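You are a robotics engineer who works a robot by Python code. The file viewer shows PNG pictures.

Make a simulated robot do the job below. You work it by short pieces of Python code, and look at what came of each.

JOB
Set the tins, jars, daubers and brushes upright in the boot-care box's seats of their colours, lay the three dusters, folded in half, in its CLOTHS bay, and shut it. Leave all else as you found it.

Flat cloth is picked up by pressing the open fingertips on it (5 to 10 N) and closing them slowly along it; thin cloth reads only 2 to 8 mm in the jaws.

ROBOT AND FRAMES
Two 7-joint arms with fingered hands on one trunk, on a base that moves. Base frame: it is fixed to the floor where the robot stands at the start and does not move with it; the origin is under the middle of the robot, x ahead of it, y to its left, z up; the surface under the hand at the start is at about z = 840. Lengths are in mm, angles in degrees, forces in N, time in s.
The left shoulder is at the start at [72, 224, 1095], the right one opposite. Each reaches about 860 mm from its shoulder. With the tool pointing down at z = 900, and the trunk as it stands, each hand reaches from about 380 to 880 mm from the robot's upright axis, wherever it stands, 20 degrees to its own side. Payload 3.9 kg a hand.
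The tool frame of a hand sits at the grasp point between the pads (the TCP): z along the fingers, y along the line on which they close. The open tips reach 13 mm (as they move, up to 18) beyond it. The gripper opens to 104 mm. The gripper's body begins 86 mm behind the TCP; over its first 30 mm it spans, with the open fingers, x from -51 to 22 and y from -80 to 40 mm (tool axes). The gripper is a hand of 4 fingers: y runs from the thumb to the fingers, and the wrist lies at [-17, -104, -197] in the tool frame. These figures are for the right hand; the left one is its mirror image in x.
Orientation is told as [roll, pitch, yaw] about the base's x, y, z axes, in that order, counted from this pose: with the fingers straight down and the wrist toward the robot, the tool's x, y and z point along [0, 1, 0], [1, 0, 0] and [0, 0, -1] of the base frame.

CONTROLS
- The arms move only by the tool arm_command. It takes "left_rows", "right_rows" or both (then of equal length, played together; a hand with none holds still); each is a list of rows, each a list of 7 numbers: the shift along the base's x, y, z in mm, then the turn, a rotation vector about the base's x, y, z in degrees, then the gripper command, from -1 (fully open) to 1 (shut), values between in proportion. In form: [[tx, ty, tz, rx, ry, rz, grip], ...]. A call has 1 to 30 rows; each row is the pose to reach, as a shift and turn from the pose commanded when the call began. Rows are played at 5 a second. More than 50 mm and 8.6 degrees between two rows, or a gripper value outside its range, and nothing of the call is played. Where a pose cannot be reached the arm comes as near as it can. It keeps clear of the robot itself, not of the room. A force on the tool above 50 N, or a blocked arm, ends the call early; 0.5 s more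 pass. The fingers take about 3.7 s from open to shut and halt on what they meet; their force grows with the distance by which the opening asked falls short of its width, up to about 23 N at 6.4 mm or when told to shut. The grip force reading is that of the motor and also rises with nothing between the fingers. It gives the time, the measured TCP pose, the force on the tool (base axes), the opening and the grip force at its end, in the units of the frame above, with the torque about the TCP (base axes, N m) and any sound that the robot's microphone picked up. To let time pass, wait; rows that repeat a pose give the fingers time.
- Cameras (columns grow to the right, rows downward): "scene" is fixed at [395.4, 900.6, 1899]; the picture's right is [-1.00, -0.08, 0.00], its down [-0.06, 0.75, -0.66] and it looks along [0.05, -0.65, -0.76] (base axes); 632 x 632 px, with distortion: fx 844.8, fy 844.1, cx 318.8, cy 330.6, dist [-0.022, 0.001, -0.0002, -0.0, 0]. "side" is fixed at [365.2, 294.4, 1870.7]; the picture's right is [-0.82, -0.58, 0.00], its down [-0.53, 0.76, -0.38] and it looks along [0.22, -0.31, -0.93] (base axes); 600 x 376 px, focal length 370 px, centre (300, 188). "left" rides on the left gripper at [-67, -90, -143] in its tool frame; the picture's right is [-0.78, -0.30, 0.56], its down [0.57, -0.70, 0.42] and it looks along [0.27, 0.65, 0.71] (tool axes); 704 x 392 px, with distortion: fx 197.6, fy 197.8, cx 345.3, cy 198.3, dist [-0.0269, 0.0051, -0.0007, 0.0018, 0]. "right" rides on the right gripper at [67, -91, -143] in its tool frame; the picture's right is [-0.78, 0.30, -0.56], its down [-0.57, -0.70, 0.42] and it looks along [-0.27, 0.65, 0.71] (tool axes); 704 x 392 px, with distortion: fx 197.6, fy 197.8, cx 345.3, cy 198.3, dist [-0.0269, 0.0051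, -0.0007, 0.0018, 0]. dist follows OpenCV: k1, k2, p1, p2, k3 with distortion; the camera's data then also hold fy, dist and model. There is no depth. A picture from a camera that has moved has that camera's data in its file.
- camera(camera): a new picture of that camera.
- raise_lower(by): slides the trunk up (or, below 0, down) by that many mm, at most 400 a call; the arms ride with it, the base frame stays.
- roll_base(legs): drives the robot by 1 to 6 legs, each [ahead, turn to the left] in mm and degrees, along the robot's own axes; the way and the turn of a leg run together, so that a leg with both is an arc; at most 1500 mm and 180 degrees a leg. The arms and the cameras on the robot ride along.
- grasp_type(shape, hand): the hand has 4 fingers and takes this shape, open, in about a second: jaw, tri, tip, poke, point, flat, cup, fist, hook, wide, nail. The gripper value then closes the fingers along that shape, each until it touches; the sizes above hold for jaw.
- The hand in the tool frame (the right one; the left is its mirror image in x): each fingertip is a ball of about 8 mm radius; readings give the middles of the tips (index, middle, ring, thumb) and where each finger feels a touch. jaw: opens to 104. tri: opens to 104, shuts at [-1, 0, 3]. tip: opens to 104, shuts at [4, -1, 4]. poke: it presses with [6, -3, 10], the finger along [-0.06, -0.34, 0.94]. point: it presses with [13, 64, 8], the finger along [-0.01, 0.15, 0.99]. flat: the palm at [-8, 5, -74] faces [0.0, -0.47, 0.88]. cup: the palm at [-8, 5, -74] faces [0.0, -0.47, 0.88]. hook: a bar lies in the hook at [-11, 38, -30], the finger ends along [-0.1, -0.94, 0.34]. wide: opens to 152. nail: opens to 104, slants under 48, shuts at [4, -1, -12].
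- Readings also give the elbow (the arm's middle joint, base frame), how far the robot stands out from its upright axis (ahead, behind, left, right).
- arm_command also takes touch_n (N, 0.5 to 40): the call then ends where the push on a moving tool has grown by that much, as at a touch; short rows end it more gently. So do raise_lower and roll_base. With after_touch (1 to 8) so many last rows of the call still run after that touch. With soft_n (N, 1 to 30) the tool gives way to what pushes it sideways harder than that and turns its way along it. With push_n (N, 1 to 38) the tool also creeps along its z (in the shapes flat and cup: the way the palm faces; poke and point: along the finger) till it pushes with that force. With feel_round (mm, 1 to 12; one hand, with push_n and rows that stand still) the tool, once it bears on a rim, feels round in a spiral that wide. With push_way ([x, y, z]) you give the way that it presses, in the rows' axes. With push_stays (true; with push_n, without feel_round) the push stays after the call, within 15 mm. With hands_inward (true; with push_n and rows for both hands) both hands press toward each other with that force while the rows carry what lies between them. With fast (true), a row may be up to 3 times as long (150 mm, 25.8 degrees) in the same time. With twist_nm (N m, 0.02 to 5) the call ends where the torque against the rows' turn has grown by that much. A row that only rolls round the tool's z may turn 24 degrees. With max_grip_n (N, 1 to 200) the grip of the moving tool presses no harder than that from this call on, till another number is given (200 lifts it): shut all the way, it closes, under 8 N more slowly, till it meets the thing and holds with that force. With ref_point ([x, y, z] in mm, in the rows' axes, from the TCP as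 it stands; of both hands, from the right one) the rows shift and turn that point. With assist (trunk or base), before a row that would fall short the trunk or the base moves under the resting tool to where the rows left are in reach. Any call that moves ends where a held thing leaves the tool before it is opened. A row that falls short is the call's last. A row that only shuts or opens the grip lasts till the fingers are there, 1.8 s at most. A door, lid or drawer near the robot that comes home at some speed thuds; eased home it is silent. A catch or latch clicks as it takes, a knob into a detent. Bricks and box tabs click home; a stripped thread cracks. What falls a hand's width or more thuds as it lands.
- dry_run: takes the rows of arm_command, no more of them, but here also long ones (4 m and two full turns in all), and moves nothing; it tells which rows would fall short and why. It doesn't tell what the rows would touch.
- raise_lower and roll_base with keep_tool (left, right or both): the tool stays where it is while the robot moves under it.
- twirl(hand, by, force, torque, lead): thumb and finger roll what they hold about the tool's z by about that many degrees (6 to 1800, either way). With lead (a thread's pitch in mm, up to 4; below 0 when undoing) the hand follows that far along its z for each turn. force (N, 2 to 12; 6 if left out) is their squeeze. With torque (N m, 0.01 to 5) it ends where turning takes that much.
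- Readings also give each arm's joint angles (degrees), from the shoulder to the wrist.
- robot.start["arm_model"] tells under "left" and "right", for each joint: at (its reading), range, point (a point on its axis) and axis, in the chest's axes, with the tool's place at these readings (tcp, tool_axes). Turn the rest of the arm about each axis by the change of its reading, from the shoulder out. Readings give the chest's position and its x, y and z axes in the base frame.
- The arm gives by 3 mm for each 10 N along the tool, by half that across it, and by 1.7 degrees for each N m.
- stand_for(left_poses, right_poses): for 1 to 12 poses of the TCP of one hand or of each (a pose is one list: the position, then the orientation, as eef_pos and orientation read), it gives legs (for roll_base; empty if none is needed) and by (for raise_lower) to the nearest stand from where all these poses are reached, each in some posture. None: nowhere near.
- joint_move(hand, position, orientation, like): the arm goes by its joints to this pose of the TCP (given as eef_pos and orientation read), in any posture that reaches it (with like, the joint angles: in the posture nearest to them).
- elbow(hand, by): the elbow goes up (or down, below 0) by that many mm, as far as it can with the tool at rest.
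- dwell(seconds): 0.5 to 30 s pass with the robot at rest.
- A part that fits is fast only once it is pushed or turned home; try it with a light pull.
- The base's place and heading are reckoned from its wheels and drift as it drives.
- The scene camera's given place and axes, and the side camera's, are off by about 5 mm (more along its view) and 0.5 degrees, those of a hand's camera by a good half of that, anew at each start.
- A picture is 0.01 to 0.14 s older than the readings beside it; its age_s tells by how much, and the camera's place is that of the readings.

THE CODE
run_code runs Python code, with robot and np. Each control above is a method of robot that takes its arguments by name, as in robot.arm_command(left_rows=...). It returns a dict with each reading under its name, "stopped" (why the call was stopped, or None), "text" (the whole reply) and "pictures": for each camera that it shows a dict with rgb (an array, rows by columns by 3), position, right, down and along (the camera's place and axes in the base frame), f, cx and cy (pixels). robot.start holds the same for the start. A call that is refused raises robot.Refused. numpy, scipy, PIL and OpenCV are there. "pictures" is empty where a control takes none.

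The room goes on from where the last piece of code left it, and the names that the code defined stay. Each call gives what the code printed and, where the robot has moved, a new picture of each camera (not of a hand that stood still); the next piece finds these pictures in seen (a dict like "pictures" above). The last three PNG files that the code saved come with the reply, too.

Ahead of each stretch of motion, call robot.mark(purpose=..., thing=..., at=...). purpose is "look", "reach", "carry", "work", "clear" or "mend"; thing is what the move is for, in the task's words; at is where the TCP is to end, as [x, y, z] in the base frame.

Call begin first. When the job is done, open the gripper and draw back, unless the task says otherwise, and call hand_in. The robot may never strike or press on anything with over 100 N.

Request:
begin()

```text
The code runs in /workdir/runs/start0.
time: 0.0
left_eef_pos: [472.0, 382.8, 1044.8]
left_orientation: [0.2, -0.1, 0.2]
left_contact_force: [0.0, 0.0, 0.0]
left_wrist_torque: [0.0, 0.0, 0.0]
left_grip_width: 103.8
left_finger_force: 0.0
left_shape: jaw
left_fingertips: [[-12.8, 59.5, 3.0], [11.4, 59.7, 4.3], [35.2, 59.5, 0.1], [0.4, -59.8, 1.0]]
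left_joint angles: [6.6, 70.2, 25.9, 130.5, 71.8, -96.9, 31.6]
left_elbow: [117.9, 499.8, 1014.0]
right_eef_pos: [592.8, -137.1, 1079.9]
right_orientation: [0.0, -0.2, -0.3]
right_contact_force: [0.0, 0.0, 0.0]
right_wrist_torque: [0.0, 0.0, 0.0]
right_grip_width: 103.7
right_finger_force: 0.0
right_shape: jaw
right_fingertips: [[11.8, 59.1, 3.0], [-10.8, 60.0, 3.0], [-35.2, 58.5, 0.7], [0.5, -60.2, 1.0]]
right_joint angles: [80.7, 65.7, -46.8, 94.8, -107.8, 88.2, -135.7]
right_elbow: [299.1, -414.0, 1159.0]
trunk travel left (down, up): [-548.0, 392.0]
robot x, y, heading: [-3.2, -0.3, 0.0]
stands out: [670.0, 240.0, 580.0, 490.0]
chest position: [0.2, 1.4, 1095.0]
chest axes: [[1.0, 0.0, -0.0002], [0.0, 1.0, -0.0001], [0.0002, 0.0001, 1.0]]
at 0 s; pictures: scene, right, left, side
```

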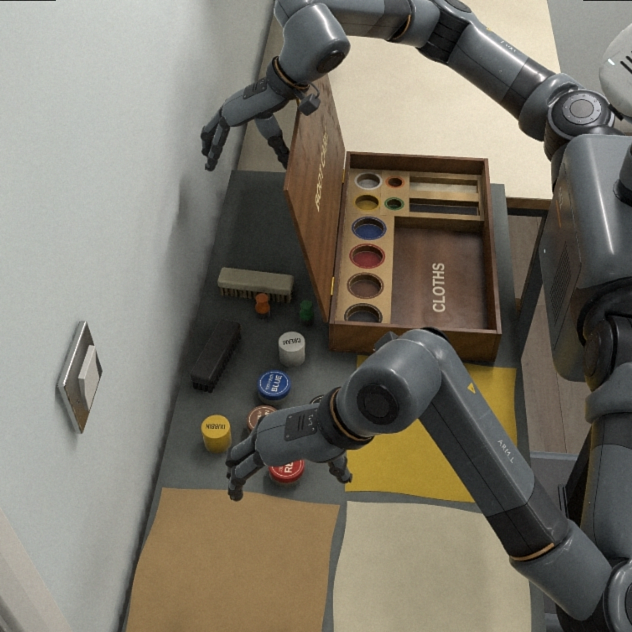

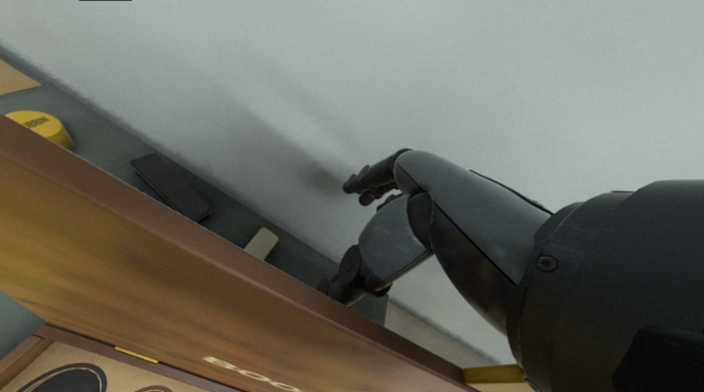

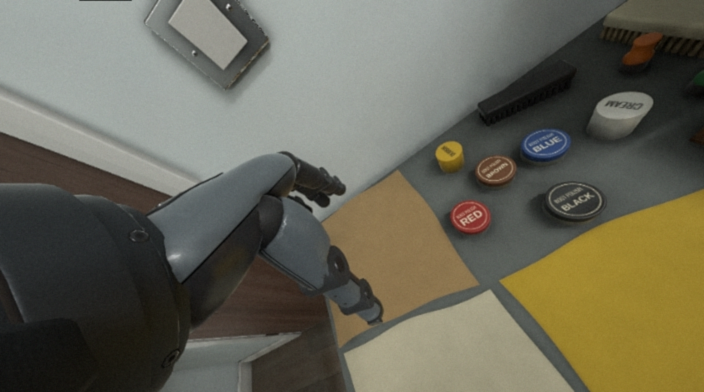

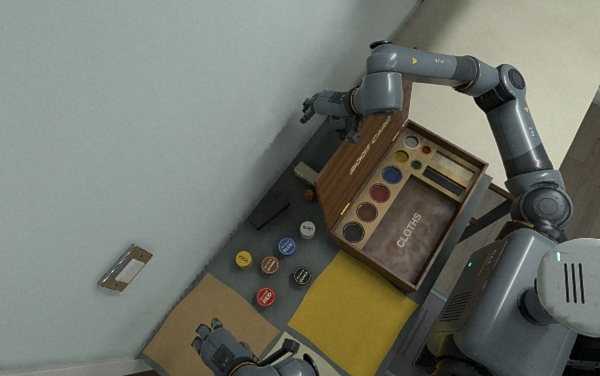

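```python
import numpy as np, cv2
from PIL import Image
S=robot.start
print(S.keys())
for k,v in S['pictures'].items():
    print(k,{a:b for a,b in v.items() if a!='rgb'}, v['rgb'].shape)
print(S['arm_model'])
def crop(pic,box,scale,name):
    im=Image.fromarray(pic['rgb']).crop(box)
    im=im.resize((int(im.width*scale),int(im.height*scale)),Image.BICUBIC)
    im.save(name)
P=S['pictures']
crop(P['scene'],(270,130,530,390),4,'a.png')
crop(P['scene'],(150,240,400,510),4,'b.png')
crop(P['side'],(130,70,520,376),3,'c.png')
```

```text
dict_keys(['stopped', 'text', 'time', 'left_eef_pos', 'left_orientation', 'left_contact_force', 'left_wrist_torque', 'left_grip_width', 'left_finger_force', 'left_shape', 'left_fingertips', 'left_joint angles', 'left_elbow', 'right_eef_pos', 'right_orientation', 'right_contact_force', 'right_wrist_torque', 'right_grip_width', 'right_finger_force', 'right_shape', 'right_fingertips', 'right_joint angles', 'right_elbow', 'trunk travel left (down, up)', 'robot x, y, heading', 'stands out', 'chest position', 'chest axes', 'pictures', 'arm_model'])
scene {'position': array([ 395.4,  900.6, 1899. ]), 'right': array([-0.9971, -0.0768,  0.    ]), 'down': array([-0.058 ,  0.7529, -0.6555]), 'along': array([ 0.0503, -0.6536, -0.7552]), 'f': 844.8, 'cx': 318.8, 'cy': 330.6, 'fy': 844.1, 'dist': array([-0.022 ,  0.001 , -0.0002, -0.    ,  0.    ]), 'model': 'radial', 'age_s': 0.103} (632, 632, 3)
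right {'position': array([ 502. ,  -69.3, 1222.9]), 'right': array([ 0.292 , -0.777 ,  0.5577]), 'down': array([-0.7021, -0.5701, -0.4267]), 'along': array([ 0.6495, -0.267 , -0.712 ]), 'f': 197.6, 'cx': 345.3, 'cy': 198.3, 'fy': 197.8, 'dist': array([-0.0269,  0.0051, -0.0007,  0.0018,  0.    ]), 'model': 'radial', 'age_s': 0.082} (392, 704, 3)
left {'position': array([ 381.5,  315.2, 1187.3]), 'right': array([-0.2916, -0.7747, -0.5611]), 'down': array([-0.7039,  0.5709, -0.4226]), 'along': array([ 0.6477,  0.2717, -0.7117]), 'f': 197.6, 'cx': 345.3, 'cy': 198.3, 'fy': 197.8, 'dist': array([-0.0269,  0.0051, -0.0007,  0.0018,  0.    ]), 'model': 'radial', 'age_s': 0.097} (392, 704, 3)
side {'position': array([ 365.2,  294.4, 1870.7]), 'right': array([-0.8176, -0.5757,  0.    ]), 'down': array([-0.5334,  0.7575, -0.3765]), 'along': array([ 0.2168, -0.3078, -0.9264]), 'f': 369.6, 'cx': 300.0, 'cy': 188.0, 'age_s': 0.083} (376, 600, 3)
{'left': {'at': [6.61, 70.19, 25.95, 130.48, 71.79, -96.93, 31.56], 'range': [[-66.0, 170.0], [-23.0, 147.0], [-147.0, 147.0], [2.0, 144.0], [-164.0, 164.0], [-115.0, 115.0], [-172.0, 172.0]], 'point': [[69.8, 153.5, 0.1], [72.2, 222.9, 0.2], [78.2, 304.4, -28.8], [117.6, 498.2, -81.5], [201.5, 465.0, -13.4], [367.0, 397.0, 146.4], [400.1, 397.3, 102.5]], 'axis': [[0.0001, -0.9553, -0.2956], [0.9933, -0.034, 0.1102], [-0.0694, -0.9396, 0.335], [0.5175, -0.321, -0.7932], [-0.6037, 0.52, -0.6043], [-0.4144, -0.8522, -0.3194], [-0.6033, -0.0055, 0.7975]], 'slides': [False, False, False, False, False, False, False], 'tcp': [471.8, 381.4, -50.1], 'tool_axes': [[-0.0035, 1.0, 0.0043], [1.0, 0.0035, 0.0019], [0.0019, 0.0043, -1.0]]}, 'right': {'at': [80.74, 65.71, -46.78, 94.77, -107.82, 88.22, -135.74], 'range': [[-66.0, 170.0], [-23.0, 147.0], [-147.0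, 147.0], [2.0, 144.0], [-164.0, 164.0], [-115.0, 115.0], [-172.0, 172.0]], 'point': [[69.8, -153.6, 0.1], [90.1, -218.0, 16.5], [146.8, -282.9, 26.9], [298.4, -415.2, 63.6], [384.0, -360.0, 112.7], [487.3, -154.8, 181.2], [520.6, -155.0, 137.4]], 'axis': [[-0.0001, -0.9554, 0.2955], [-0.1608, -0.2916, -0.9429], [0.6536, -0.7473, 0.1196], [-0.3893, -0.1964, 0.9], [0.5924, 0.6948, 0.4078], [-0.5524, 0.7188, -0.4221], [0.6045, -0.0032, -0.7966]], 'slides': [False, False, False, False, False, False, False], 'tcp': [592.5, -138.6, -15.0], 'tool_axes': [[0.0049, 1.0, -0.0003], [1.0, -0.0049, 0.0034], [0.0034, -0.0004, -1.0]]}}
at 0 s; pictures: a.png, b.png, c.png
```

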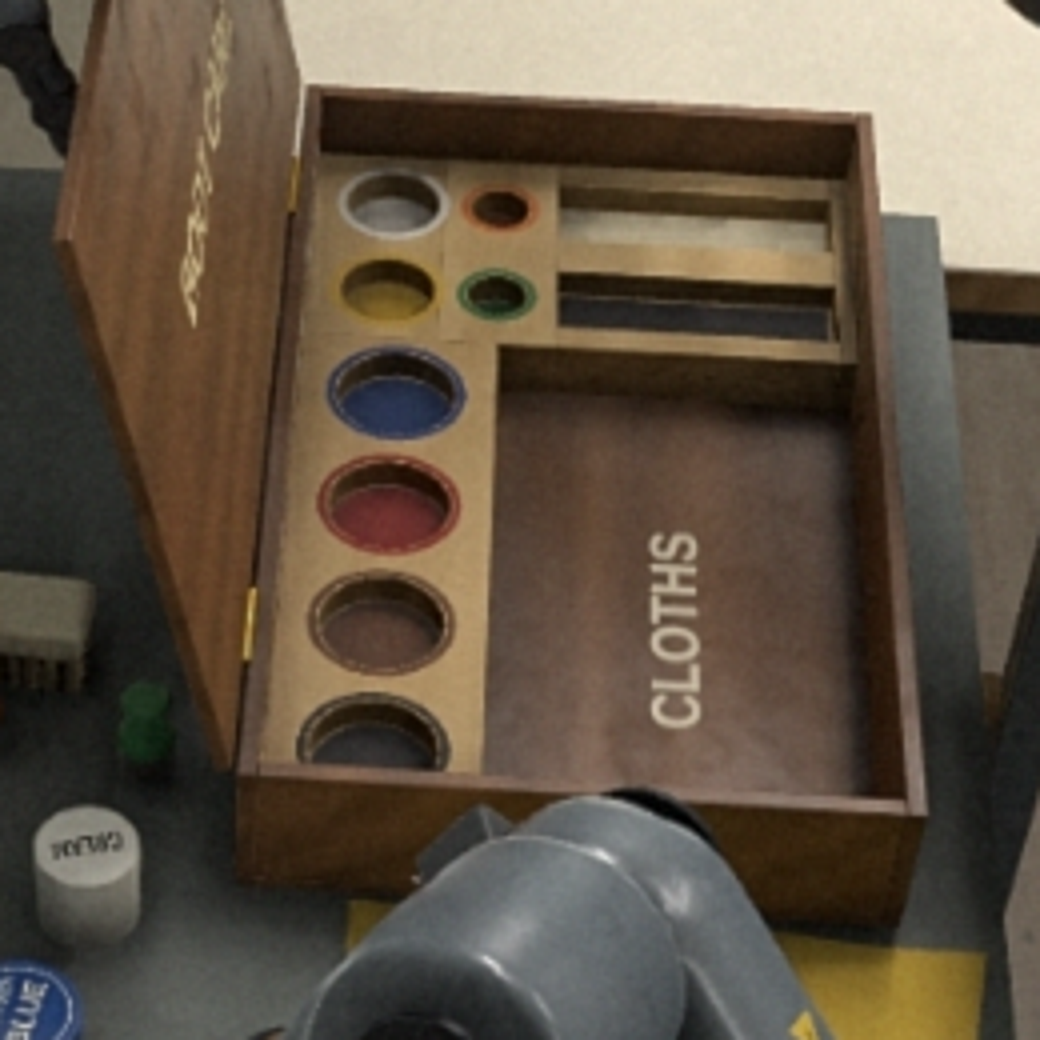

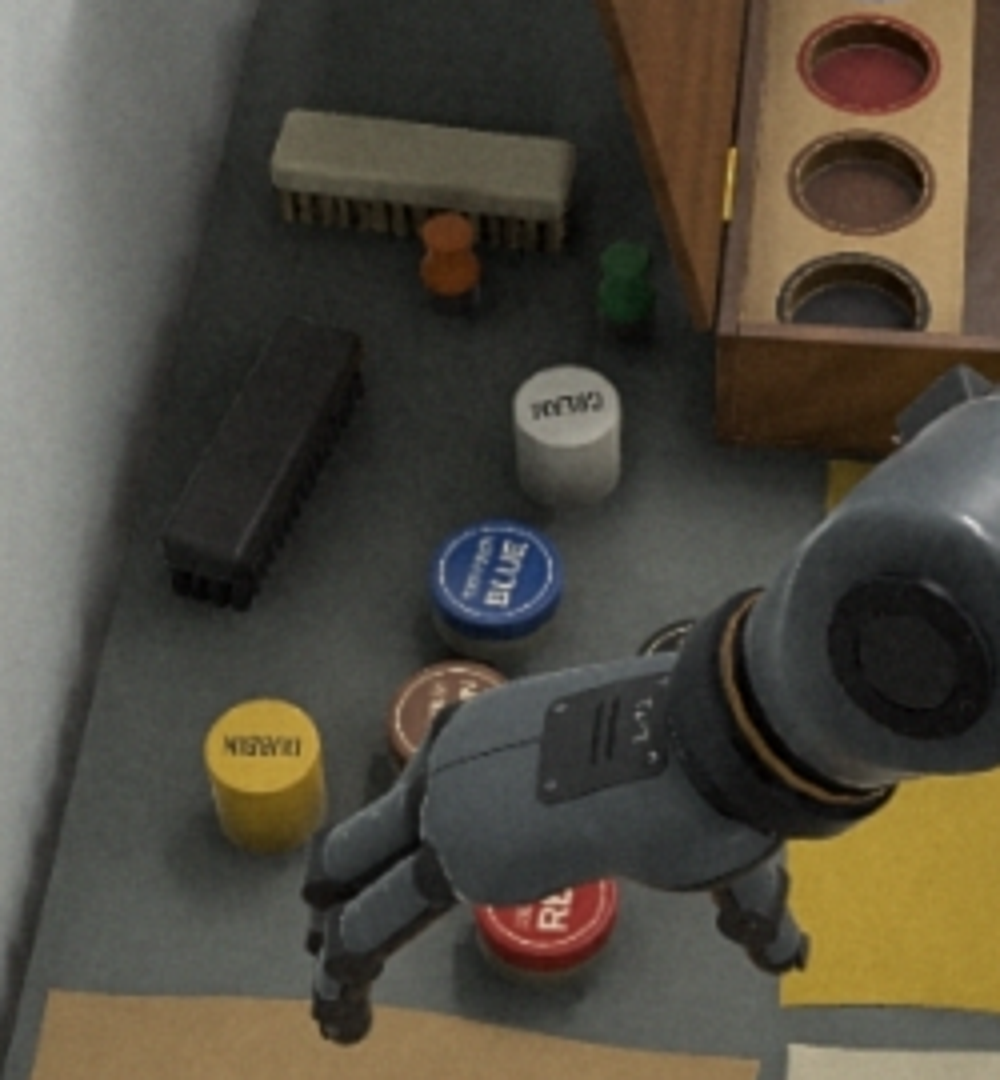

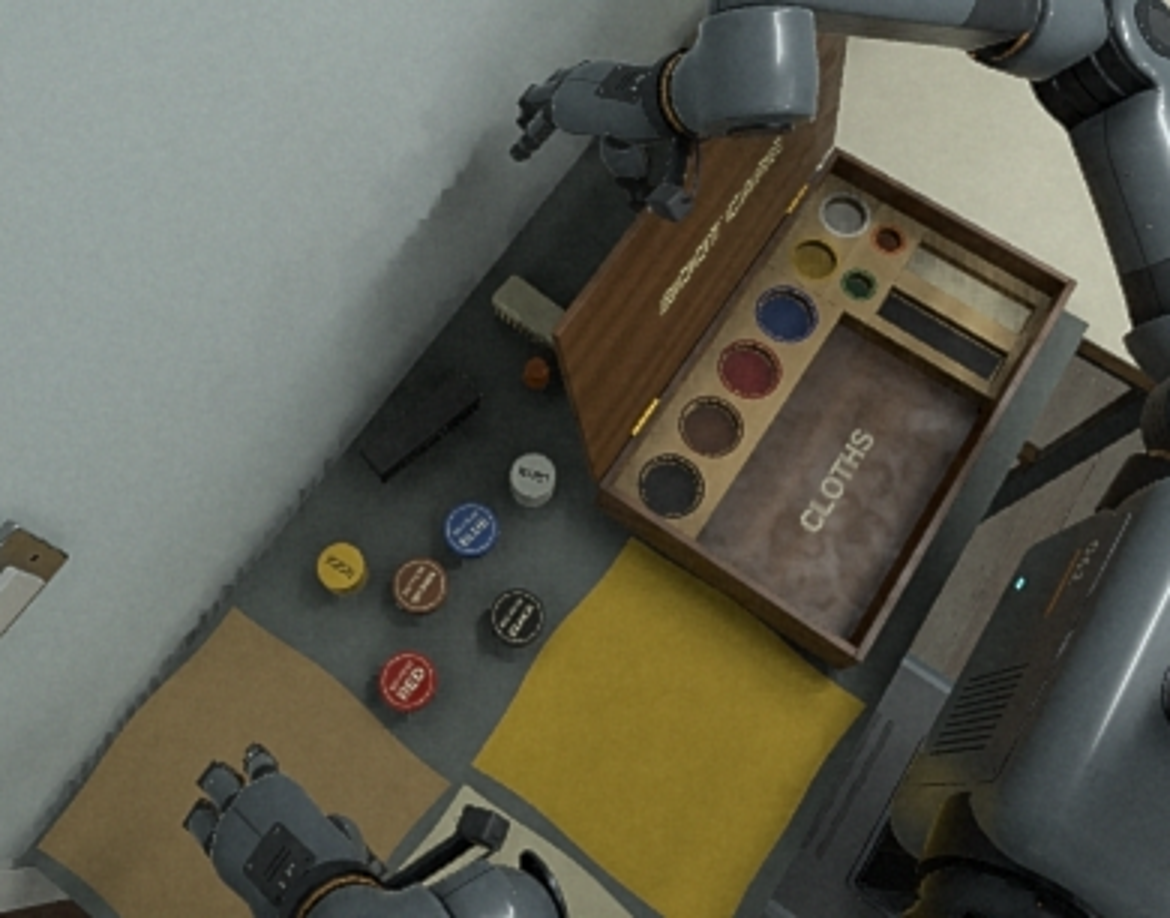

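```python
from scipy.spatial.transform import Rotation as Rot
from PIL import ImageDraw
def camK(p):
    K=np.array([[p['f'],0,p['cx']],[0,p.get('fy',p['f']),p['cy']],[0,0,1.]])
    d=np.array(p.get('dist',np.zeros(5)),float)
    R=np.array([p['right'],p['down'],p['along']],float)
    u,s,vt=np.linalg.svd(R);R=u@vt
    return K,d,R,np.array(p['position'],float)
def proj(p,X):
    K,d,R,c=camK(p)
    X=np.asarray(X,float);sh=X.shape[:-1]
    Y=(X.reshape(-1,3)-c)@R.T
    x=Y[:,0]/Y[:,2];y=Y[:,1]/Y[:,2];r2=x*x+y*y
    k=1+d[0]*r2+d[1]*r2**2+d[4]*r2**3
    xd=x*k+2*d[2]*x*y+d[3]*(r2+2*x*x);yd=y*k+d[2]*(r2+2*y*y)+2*d[3]*x*y
    o=np.stack([K[0,0]*xd+K[0,2],K[1,1]*yd+K[1,2]],-1)
    o[Y[:,2]<=0]=-1e4
    return o.reshape(sh+(2,))
def ray(p,uv):
    K,d,R,c=camK(p)
    n=cv2.undistortPointsIter(np.array(uv,float).reshape(-1,1,2),K,d,None,None,(cv2.TERM_CRITERIA_COUNT|cv2.TERM_CRITERIA_EPS,50,1e-9)).reshape(-1,2)
    v=np.c_[n,np.ones(len(n))]@R
    v/=np.linalg.norm(v,axis=1,keepdims=True)
    return c,(v[0] if np.ndim(uv)==1 else v)
def onz(p,uv,z):
    c,v=ray(p,uv)
    t=(z-c[2])/v[...,2]
    return c+v*(t[...,None] if np.ndim(t) else t)
def tri(*obs):
    A=np.zeros((3,3));b=np.zeros(3);rs=[]
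    for p,uv in obs:
        c,v=ray(p,uv);M=np.eye(3)-np.outer(v,v);A+=M;b+=M@c;rs.append((c,M))
    X=np.linalg.solve(A,b)
    return X.round(1),[round(float(np.linalg.norm(M@(X-c))),1) for c,M in rs]
def top(p,z,xr,yr,s=2,name=None,grid=50,pts=()):
    # image: up=+x, left=+y
    xs=np.arange(xr[1],xr[0],-1/s);ys=np.arange(yr[1],yr[0],-1/s)
    X,Y=np.meshgrid(xs,ys,indexing='ij')
    uv=proj(p,np.stack([X,Y,np.full_like(X,z)],-1)).astype(np.float32)
    im=cv2.remap(p['rgb'],uv[...,0],uv[...,1],cv2.INTER_CUBIC)
    im=Image.fromarray(im);d=ImageDraw.Draw(im,'RGBA')
    if grid:
        for x in range(int(np.ceil(xr[0]/grid)*grid),int(xr[1])+1,grid):
            r=(xr[1]-x)*s;d.line([(0,r),(im.width,r)],fill=(0,255,255,70));d.text((2,r+1),str(x),fill=(0,255,255,255))
        for y in range(int(np.ceil(yr[0]/grid)*grid),int(yr[1])+1,grid):
            c=(yr[1]-y)*s;d.line([(c,0),(c,im.height)],fill=(0,255,255,70));d.text((c+2,2),str(y),fill=(0,255,255,255))
    for q in pts:
        c=(yr[1]-q[1])*s;r=(xr[1]-q[0])*s
        d.line([(c-5,r),(c+5,r)],fill=(255,0,255,255));d.line([(c,r-5),(c,r+5)],fill=(255,0,255,255))
        if len(q)>2:
            rr=q[2]*s;d.ellipse([c-rr,r-rr,c+rr,r+rr],outline=(255,0,255,200))
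    if name: im.save(name)
    return im
top(P['scene'],840,(100,750),(-500,700),1.2,'a.png')
top(P['side'],840,(100,750),(-500,700),1.2,'b.png')
top(P['left'],840,(100,750),(-200,900),1.2,'c.png')
sc,sd,lf=P['scene'],P['side'],P['left']
A=lambda u,v:(270+u/4-.5,130+v/4-.5)
B=lambda u,v:(150+u/4-.5,240+v/4-.5)
C=lambda u,v:(130+u/3-.5,70+v/3-.5)
for n,a,b in [('cream',B(567,405),C(533,478)),('blue',B(496,572),C(471,529)),('dubbin',B(263,745),C(341,567)),('orange',B(447,232),C(536,368)),
 ('seat white',A(394,204),C(845,214)),('seat yel',A(388,290),C(816,259)),('seat blue',A(397,392),C(786,313)),('seat red',A(389,504),C(750,370)),('seat brown',A(382,622),C(711,426)),('seat black',A(374,745),C(672,486)),('seat or',A(500,208),C(889,239)),('seat gr',A(497,294),C(859,284)),
 ('box FR',A(872,115),C(1076,280)),('box FL',A(927,812),C(857,660)),('box BL',A(238,772),C(600,490)),('box BR',A(308,87),C(836,148)),('lid TL',A(58,238),C(555,335)),('yellow corner',B(780,1004),C(472,765)),('tan c',B(50,991),C(233,607)),('tan c2',B(758,1062),C(450,783)),('white c',B(788,1044),C(465,785)),('yel c2',A(985,955),C(866,706))]:
    print(n,*tri((sc,a),(sd,b)))
```

```text
cream [505.4  58.3 898.5] [2.3, 2.3]
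blue [527.  124.9 876.7] [2.8, 2.8]
dubbin [599.1 221.3 892.5] [2.0, 2.0]
orange [564.  -31.8 896.6] [2.9, 2.9]
seat white [ 403.9 -347.9  893.2] [4.6, 4.6]
seat yel [ 403.6 -287.7  891.8] [3.9, 3.9]
seat blue [ 397.8 -220.   891.2] [4.8, 4.8]
seat red [ 397.3 -149.2  890.4] [3.6, 3.6]
seat brown [398.  -80.7 888.3] [4.1, 4.1]
seat black [397.8 -10.6 889.4] [3.5, 3.5]
seat or [ 354.6 -348.   893.6] [4.5, 4.5]
seat gr [ 355.  -287.3  893. ] [4.7, 4.7]
box FR [ 186.5 -392.9  922.2] [6.8, 6.8]
box FL [188.4  37.  921. ] [6.6, 6.6]
box BL [447.8  39.8 925.2] [1.9, 1.9]
box BR [ 446.2 -383.5  931. ] [3.8, 3.8]
lid TL [ 509.4   36.6 1181.9] [1.5, 1.5]
yellow corner [409.1 287.3 848.4] [3.0, 3.0]
tan c [666.5 303.2 850.7] [2.2, 2.2]
tan c2 [415.8 310.1 846.8] [3.4, 3.4]
white c [405.  303.8 849.6] [2.6, 2.6]
yel c2 [152.5  47.9 849.9] [4.4, 4.4]
at 0 s; pictures: a.png, b.png, c.png
```

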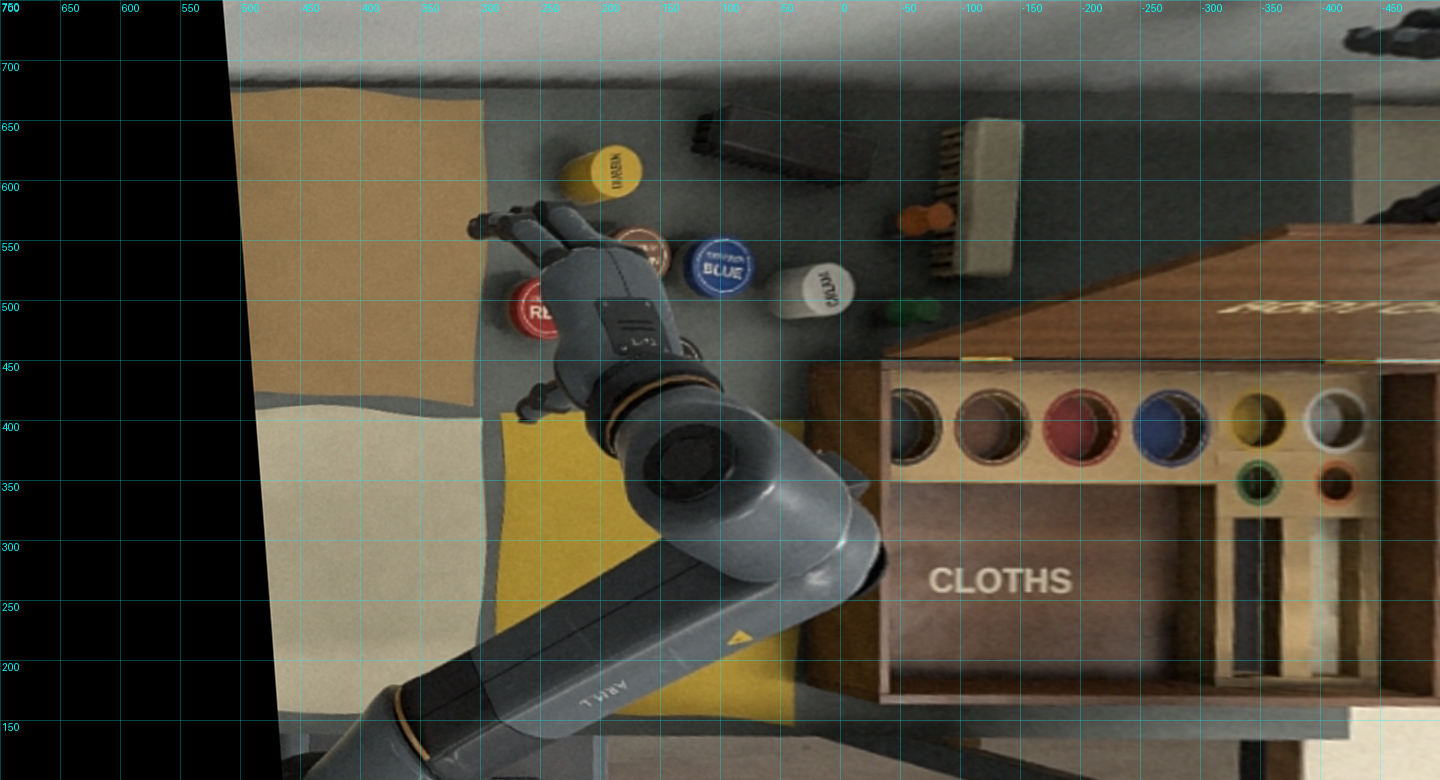

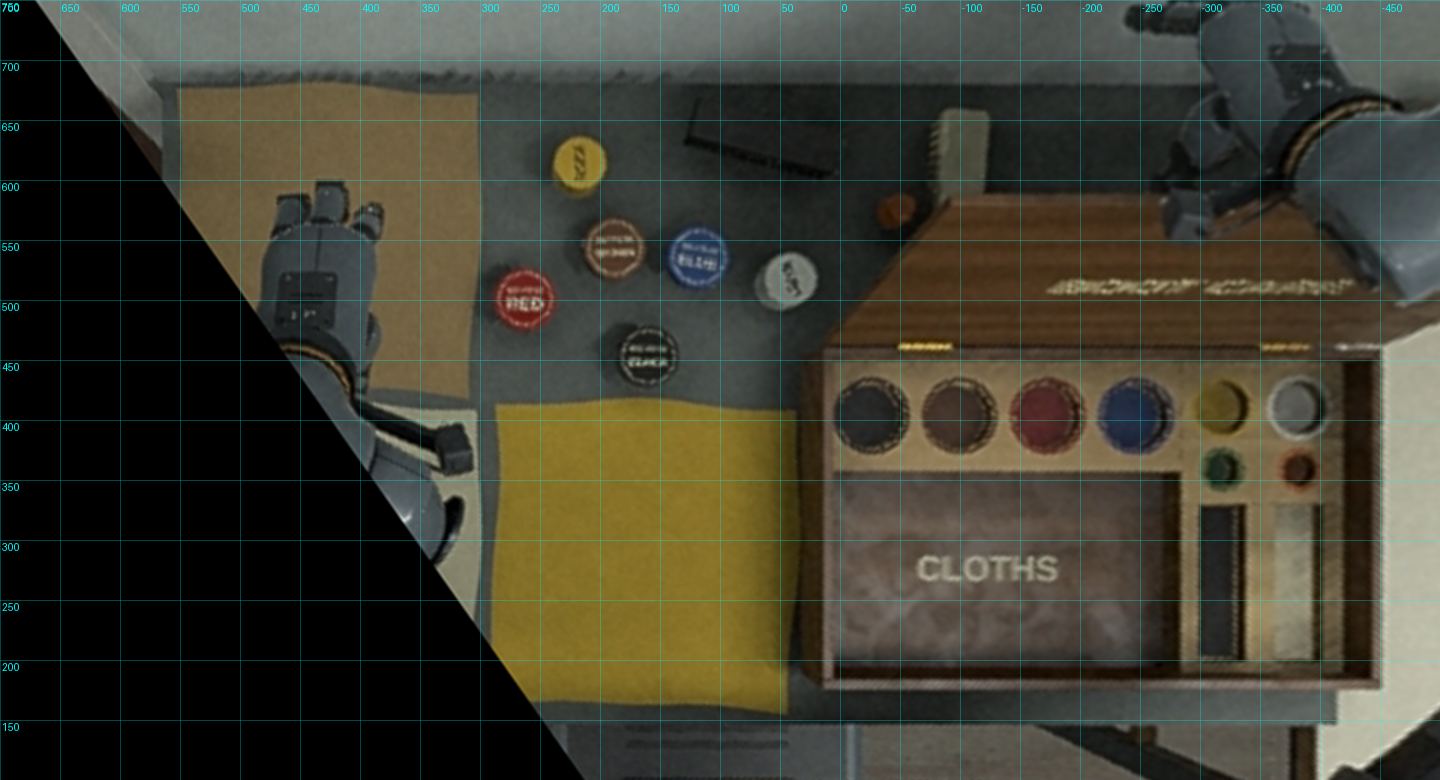

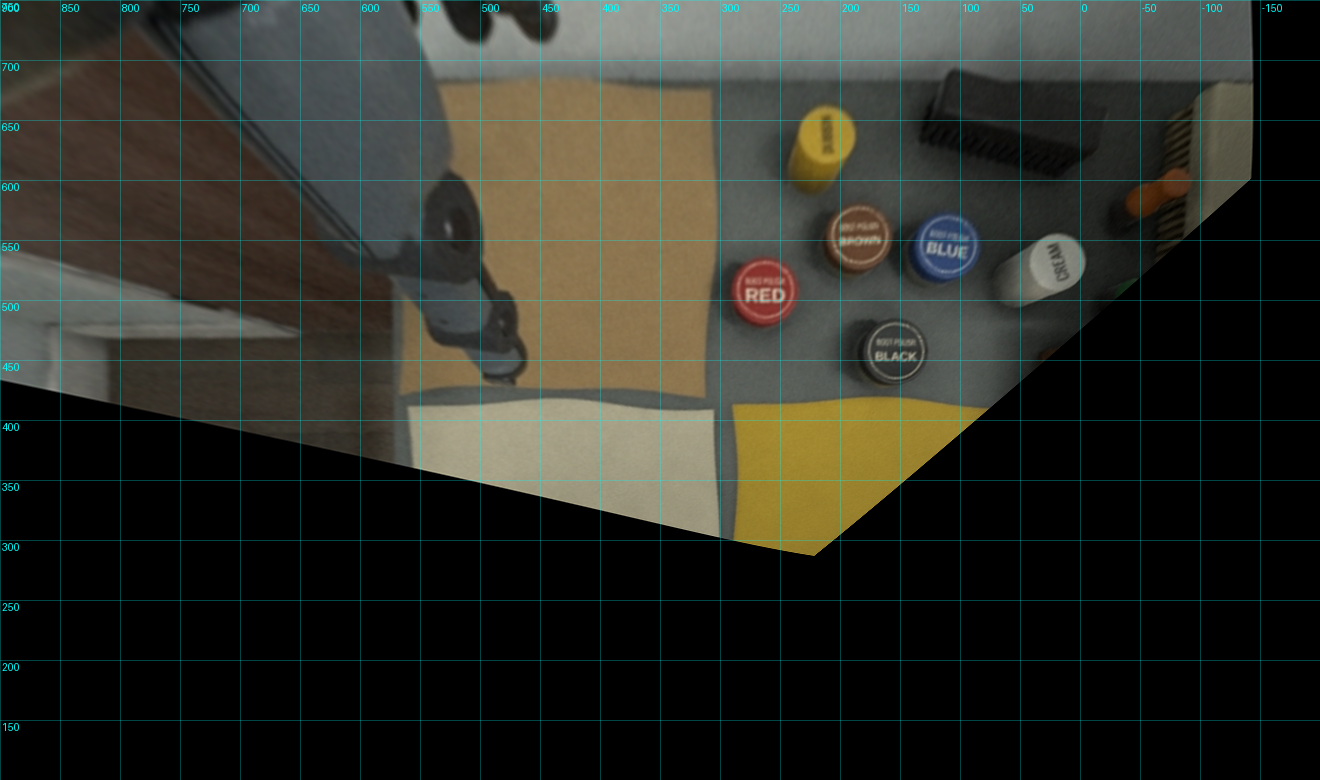

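```python
def avgcam(name,n=6):
    ps=[robot.camera(camera=name)['pictures'][name] for _ in range(n)]
    p=dict(ps[-1]);p['rgb']=np.mean([q['rgb'] for q in ps],0).round().astype(np.uint8)
    return p
sc0=avgcam('scene');sd0=avgcam('side');lf0=avgcam('left');rt0=avgcam('right')
def gam(p,g=0.6):
    q=dict(p);q['rgb']=(255*(p['rgb']/255.)**g).astype(np.uint8);return q
crop(gam(sc0),(180,250,340,410),7,'a.png')
crop(gam(lf0),(420,0,704,250),4.5,'b.png')
crop(gam(sc0),(335,145,505,260),8,'c.png')
print(robot.camera(camera='side')['text'])
```

```text
taken
at 0 s; pictures: a.png, b.png, c.png
```

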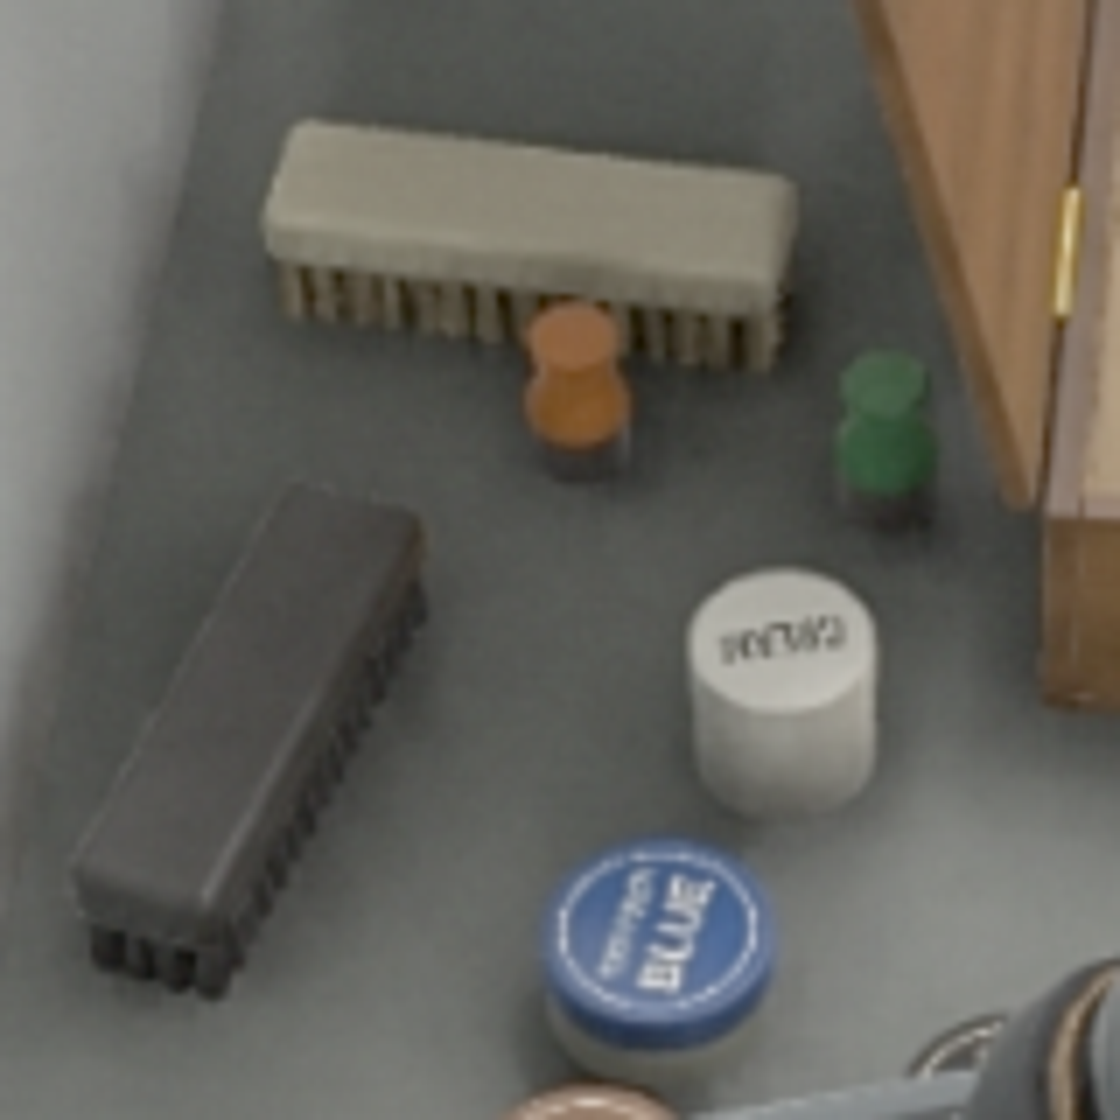

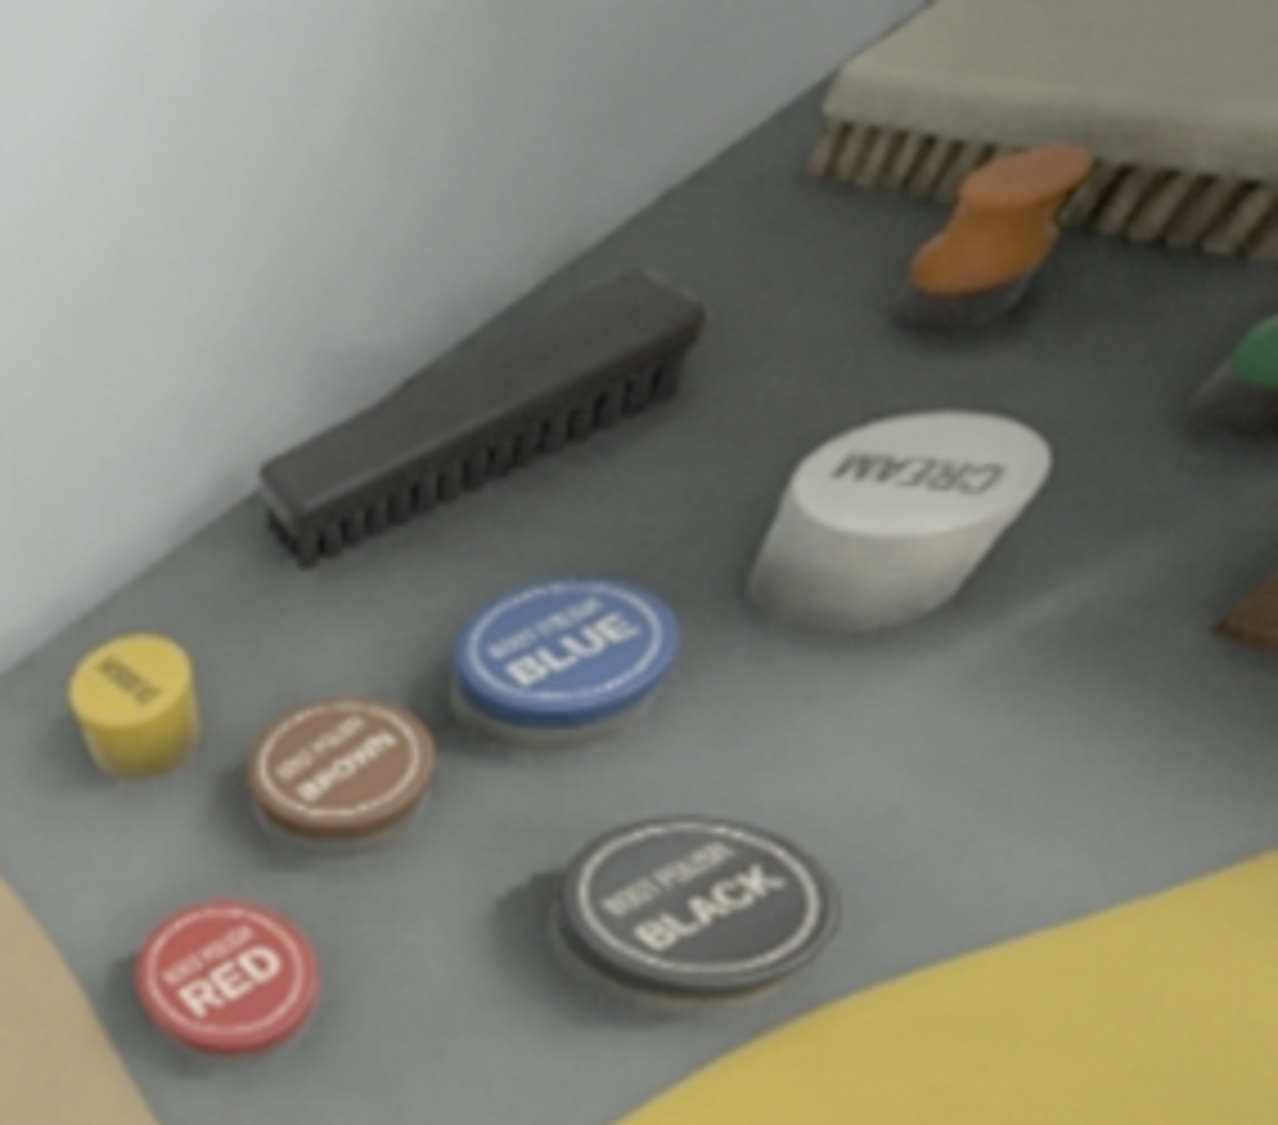

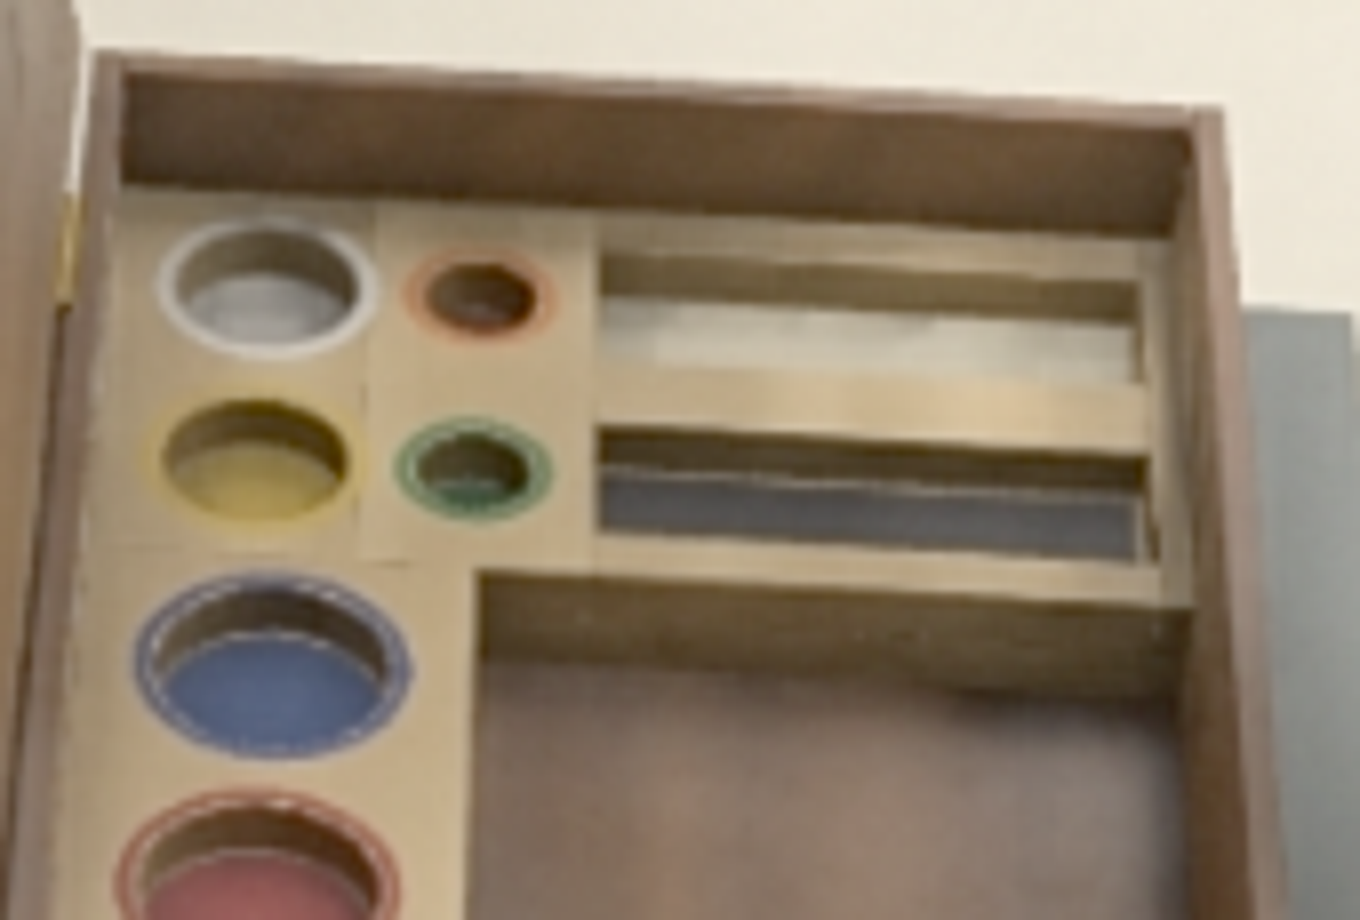

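```python
from scipy.optimize import least_squares, minimize
from scipy.ndimage import map_coordinates, gaussian_filter
def samp(p,X):
    uv=proj(p,X);im=p['rgb'].astype(float)
    return np.stack([map_coordinates(im[...,k],[uv[...,1],uv[...,0]],order=1,mode='nearest') for k in range(3)],-1)
def fitcirc(p,c,z,r,mode='edge',w=1.2,search=5,rs=2,arc=(0,360),fixr=False):
    # mode 'ridge': bright ring; 'edge': colour step
    th=np.radians(np.linspace(arc[0],arc[1],72,endpoint=False));e=np.c_[np.cos(th),np.sin(th),0*th]
    im=p['rgb'].astype(np.float32)
    def sm(X):
        uv=proj(p,X).astype(np.float32)
        return cv2.remap(im,uv[None,:,0],uv[None,:,1],cv2.INTER_CUBIC)[0]
    def score(v):
        C_=np.array([v[0],v[1],z]);rr=r if fixr else v[2]
        if mode=='ridge':
            g=(sm(C_+e*rr)-0.5*(sm(C_+e*(rr-2*w))+sm(C_+e*(rr+2*w)))).sum(1)
            return -np.mean(np.sign(g)*np.sqrt(np.abs(g)+1))
        g=np.linalg.norm(sm(C_+e*(rr-w))-sm(C_+e*(rr+w)),axis=1)
        return -np.mean(np.sqrt(g+1))
    st=max(1,search/5)
    cand=[(c[0]+a,c[1]+b,r+d) for a in np.arange(-search,search+.1,st) for b in np.arange(-search,search+.1,st) for d in (np.arange(-rs,rs+.1,1) if not fixr else [0])]
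    v=min(cand,key=score);v=np.array(v,float)
    o=minimize(score,v,method='Nelder-Mead',options=dict(initial_simplex=np.vstack([v,v+np.eye(3)*0.6]),xatol=.03,fatol=1e-4))
    v=o.x
    if fixr:v[2]=r
    return v,proj(p,[v[0],v[1],z]),-o.fun
B7=lambda u,v:(180+u/7-.5,250+v/7-.5)
L45=lambda u,v:(420+u/4.5-.5,0+v/4.5-.5)
A8=lambda u,v:(335+u/8-.5,145+v/8-.5)
OB={}
def add(n,cam,uv,s=0.5):OB.setdefault(n,[]).append((cam,np.array(uv,float),s))
cams={'sc':sc0,'sd':sd0,'lf':lf0}
def addc(n,cam,uv,z,r,mode,s=.25,**k):
    p=cams[cam];c=onz(p,uv,z);v,px,f=fitcirc(p,c,z,r,mode,**k);add(n,cam,px,s);print(n,cam,v.round(1),np.round(px-np.array(uv),2),round(f,1))
addc('blue','sc',B7(659,930),872,21,'ridge',search=3);addc('blue','sd',C(471,529),872,21,'ridge',w=2,search=3);addc('blue','lf',L45(568,640),872,21,'ridge',search=3)
addc('brown','sd',C(420,585),872,21,'ridge',w=2,search=3);addc('brown','lf',L45(343,760),872,21,'ridge',search=3)
addc('red','sd',C(409,681),872,21,'ridge',w=2,search=3);addc('red','lf',L45(227,970),872,21,'ridge',search=3)
addc('black','sd',C(518,616),872,21,'ridge',w=2,search=3);addc('black','lf',L45(697,895),872,21,'ridge',search=3)
addc('cream','sc',B7(783,639),893,20.5,'edge',search=2,rs=1);addc('cream','sd',C(533,476),893,20.5,'edge',w=2,search=2,rs=1,s=.5);addc('cream','lf',L45(918,474),893,20.5,'edge',search=2,rs=1)
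addc('dubbin','sc',B(263,745),893,20.5,'edge',search=2,rs=1);addc('dubbin','sd',C(341,567),893,20.5,'edge',w=2,search=2,rs=1,s=.5);addc('dubbin','lf',L45(131,678),893,20.5,'edge',search=2,rs=1)
add('orange','sc',B7(575,336));add('orange','lf',L45(1025,177));add('green','sc',B7(885,381))
for n,a,b,r in [('s_white',A(394,204),C(845,214),27),('s_yel',A(388,290),C(816,259),22),('s_blue',A(397,392),C(786,313),32),('s_red',A(389,504),C(750,370),32),('s_brown',A(382,622),C(711,426),32),('s_or',A(500,208),C(889,239),18),('s_gr',A(497,294),C(859,284),18)]:
    addc(n,'sc',a,885,r,'edge',search=2,rs=1);addc(n,'sd',b,885,r,'edge',w=2,search=2,rs=1,s=.4)
addc('s_black','sd',C(672,486),885,32,'edge',w=2,search=2,rs=1,s=.4)
for n,a,b in [('FR',A8(1222,108),C(1076,280)),('FL',A(927,812),C(857,660)),('BL',A(238,772),C(600,490)),('BR',A8(97,50),C(836,148)),('lidTL',A(58,238),C(555,335)),('t_yel',B(780,1004),C(472,765)),('t_tan',B(50,991),C(233,607)),('t_tan2',B(758,1062),C(450,783)),('t_wh',B(788,1044),C(465,785)),('t_yel2',A(985,955),C(866,706))]:
    add(n,'sc',a,.6);add(n,'sd',b,.6)
for n,q in [('t_yel',(413,289)),('t_tan',(675.5,307)),('t_tan2',(419,311)),('t_wh',(409,305))]:
    add(n,'lf',proj(lf0,[*q,840]),.6)
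add('t_box','sc',B7(1045,703),.7);add('t_box','lf',L45(1212,628),.7)
def adj(p,v):
    q=dict(p);R=Rot.from_rotvec(np.radians(v[3:6])).as_matrix()
    for k in('right','down','along'):q[k]=R@p[k]
    q['position']=p['position']+v[:3];return q
names=list(OB)
def init(n):
    o=OB[n]
    return tri(*[(cams[c],uv) for c,uv,s in o])[0] if len(o)>1 else onz(cams[o[0][0]],o[0][1],890)
x0=np.r_[np.zeros(18),np.concatenate([init(n) for n in names])]
def res(x):
    cs={k:adj(cams[k],x[6*i:6*i+6]) for i,k in enumerate(cams)}
    X=dict(zip(names,x[18:].reshape(-1,3)));r=[]
    r+=list(x[:12]/np.array([5,5,7,.5,.5,.5]*2))+list(x[12:18]/np.array([3,3,3,.4,.4,.4]))
    for n in names:
        for c,uv,s in OB[n]: r+=list((proj(cs[c],X[n])-uv)/s)
    for g in (['blue','brown','red','black'],['cream','dubbin'],['orange','green'],[n for n in names if n[:2]=='s_'],['FR','FL','BL','BR'],[n for n in names if n[:2]=='t_']):
        m=np.mean([X[n][2] for n in g]);r+=[(X[n][2]-m)/.7 for n in g]
    r.append((m-841)/2)
    return np.array(r)
o=least_squares(res,x0,loss='soft_l1')
print(o.x[:18].reshape(3,6).round(2),o.cost)
X0=dict(zip(names,o.x[18:].reshape(-1,3)))
for n in names:print(n,X0[n].round(1))
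dsc,dsd,dlf=o.x[:18].reshape(3,6)
SC,SD,LF=adj(sc0,dsc),adj(sd0,dsd),adj(lf0,dlf)
```

```text
blue sc [524.9 121.5  20.9] [-0.2  -0.04] 11.6
blue sd [531.  123.6  21.2] [-0.07 -0.17] 10.8
blue lf [531.3 129.   20.6] [-1.6   0.22] 10.4
brown sd [538.2 191.3  21.1] [-0.02 -0.08] 10.8
brown lf [538.3 196.   20.6] [-1.49 -0.27] 10.8
red sd [497.3 263.8  21.1] [-0.5  -0.15] 10.4
red lf [497.2 267.4  20.6] [-1.13  0.02] 10.5
black sd [450.5 164.2  21. ] [-0.2  0.3] 9.9
black lf [450.9 168.5  20.5] [-1.25  0.28] 12.8
cream sc [503.5  54.8  20.6] [-0.04  0.3 ] 10.4
cream sd [509.9  54.5  20.6] [ 0.09 -0.25] 10.8
cream lf [508.8  64.4  19.9] [-1.1  0.1] 10.2
dubbin sc [597.  222.4  20.3] [-0.12  0.22] 10.0
dubbin sd [602.  220.7  20.3] [-0.17 -0.35] 10.5
dubbin lf [598.5 226.9  20. ] [-0.65  0.57] 8.2
s_white sc [ 399.5 -357.7   26.4] [-0.02 -0.16] 6.5
s_white sd [ 408.6 -353.3   26.5] [0.01 0.18] 6.9
s_yel sc [ 399.7 -295.2   21.5] [ 0.06 -0.03] 8.5
s_yel sd [ 408.4 -291.4   21.3] [-0.29  0.1 ] 8.3
s_blue sc [ 393.3 -225.6   31. ] [-0.17  0.17] 8.7
s_blue sd [ 401.9 -223.1   30.8] [0.15 0.32] 8.2
s_red sc [ 393.8 -154.4   31.1] [ 0.   -0.03] 8.7
s_red sd [ 402.1 -152.6   30.9] [-0.18 -0.37] 8.8
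s_brown sc [394.  -83.3  31.1] [-0.09  0.04] 9.4
s_brown sd [402.3 -82.4  30.8] [0.01 0.  ] 9.5
s_or sc [ 349.4 -356.9   13.1] [0.11 0.41] 8.8
s_or sd [ 358.8 -352.7   12.8] [-0.13  0.36] 8.8
s_gr sc [ 350.  -295.6   18.2] [-0.03  0.21] 8.2
s_gr sd [ 359.6 -291.8   17.3] [-0.1   0.17] 7.9
s_black sd [402.1 -12.1  30.9] [-0.26 -0.1 ] 9.8
[[-0.7  -1.04 -3.11  0.11 -0.1   0.38]
 [ 1.46  0.39  4.71 -0.02  0.17  0.08]
 [-0.25  0.22  0.09 -0.37  0.24 -0.42]] 8.916156519619083
blue [531.3 122.2 866.1]
brown [538.8 190.7 866.1]
red [497.3 263.8 866.1]
black [449.7 163.  866.1]
cream [510.7  51.2 882. ]
dubbin [603.9 220.3 882.3]
orange [569.5 -39.2 880.5]
green [495.5 -31.1 880.5]
s_white [ 408.8 -363.8  873.6]
s_yel [ 408.6 -301.1  873.6]
s_blue [ 401.8 -231.4  873.6]
s_red [ 401.8 -159.8  873.6]
s_brown [401.6 -88.4 873.6]
s_or [ 358.4 -363.3  873.6]
s_gr [ 358.7 -301.7  873.6]
s_black [401.6 -17.  873.6]
FR [ 188.6 -403.5  910.3]
FL [188.   31.4 910.4]
BL [452.5  33.  910.5]
BR [ 452.4 -402.5  910.4]
lidTL [ 514.7   31.  1171.1]
t_yel [411.1 286.9 840.9]
t_tan [671.  303.2 841. ]
t_tan2 [417.4 309.5 840.7]
t_wh [407.2 302.9 840.9]
t_yel2 [153.5  44.  840.9]
t_box [453.3  30.6 840.9]
at 0 s; pictures: none, as the robot has not moved
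```

```python
top(gam(SC),873.6,(170,470),(-420,-110),4,'a.png',grid=20)
top(gam(SC,.5),877,(460,690),(-130,160),4.5,'b.png',grid=20)
top(gam(LF,.5),877,(460,690),(-130,160),4.5,'c.png',grid=20)
```

```text
at 0 s; pictures: a.png, b.png, c.png
```

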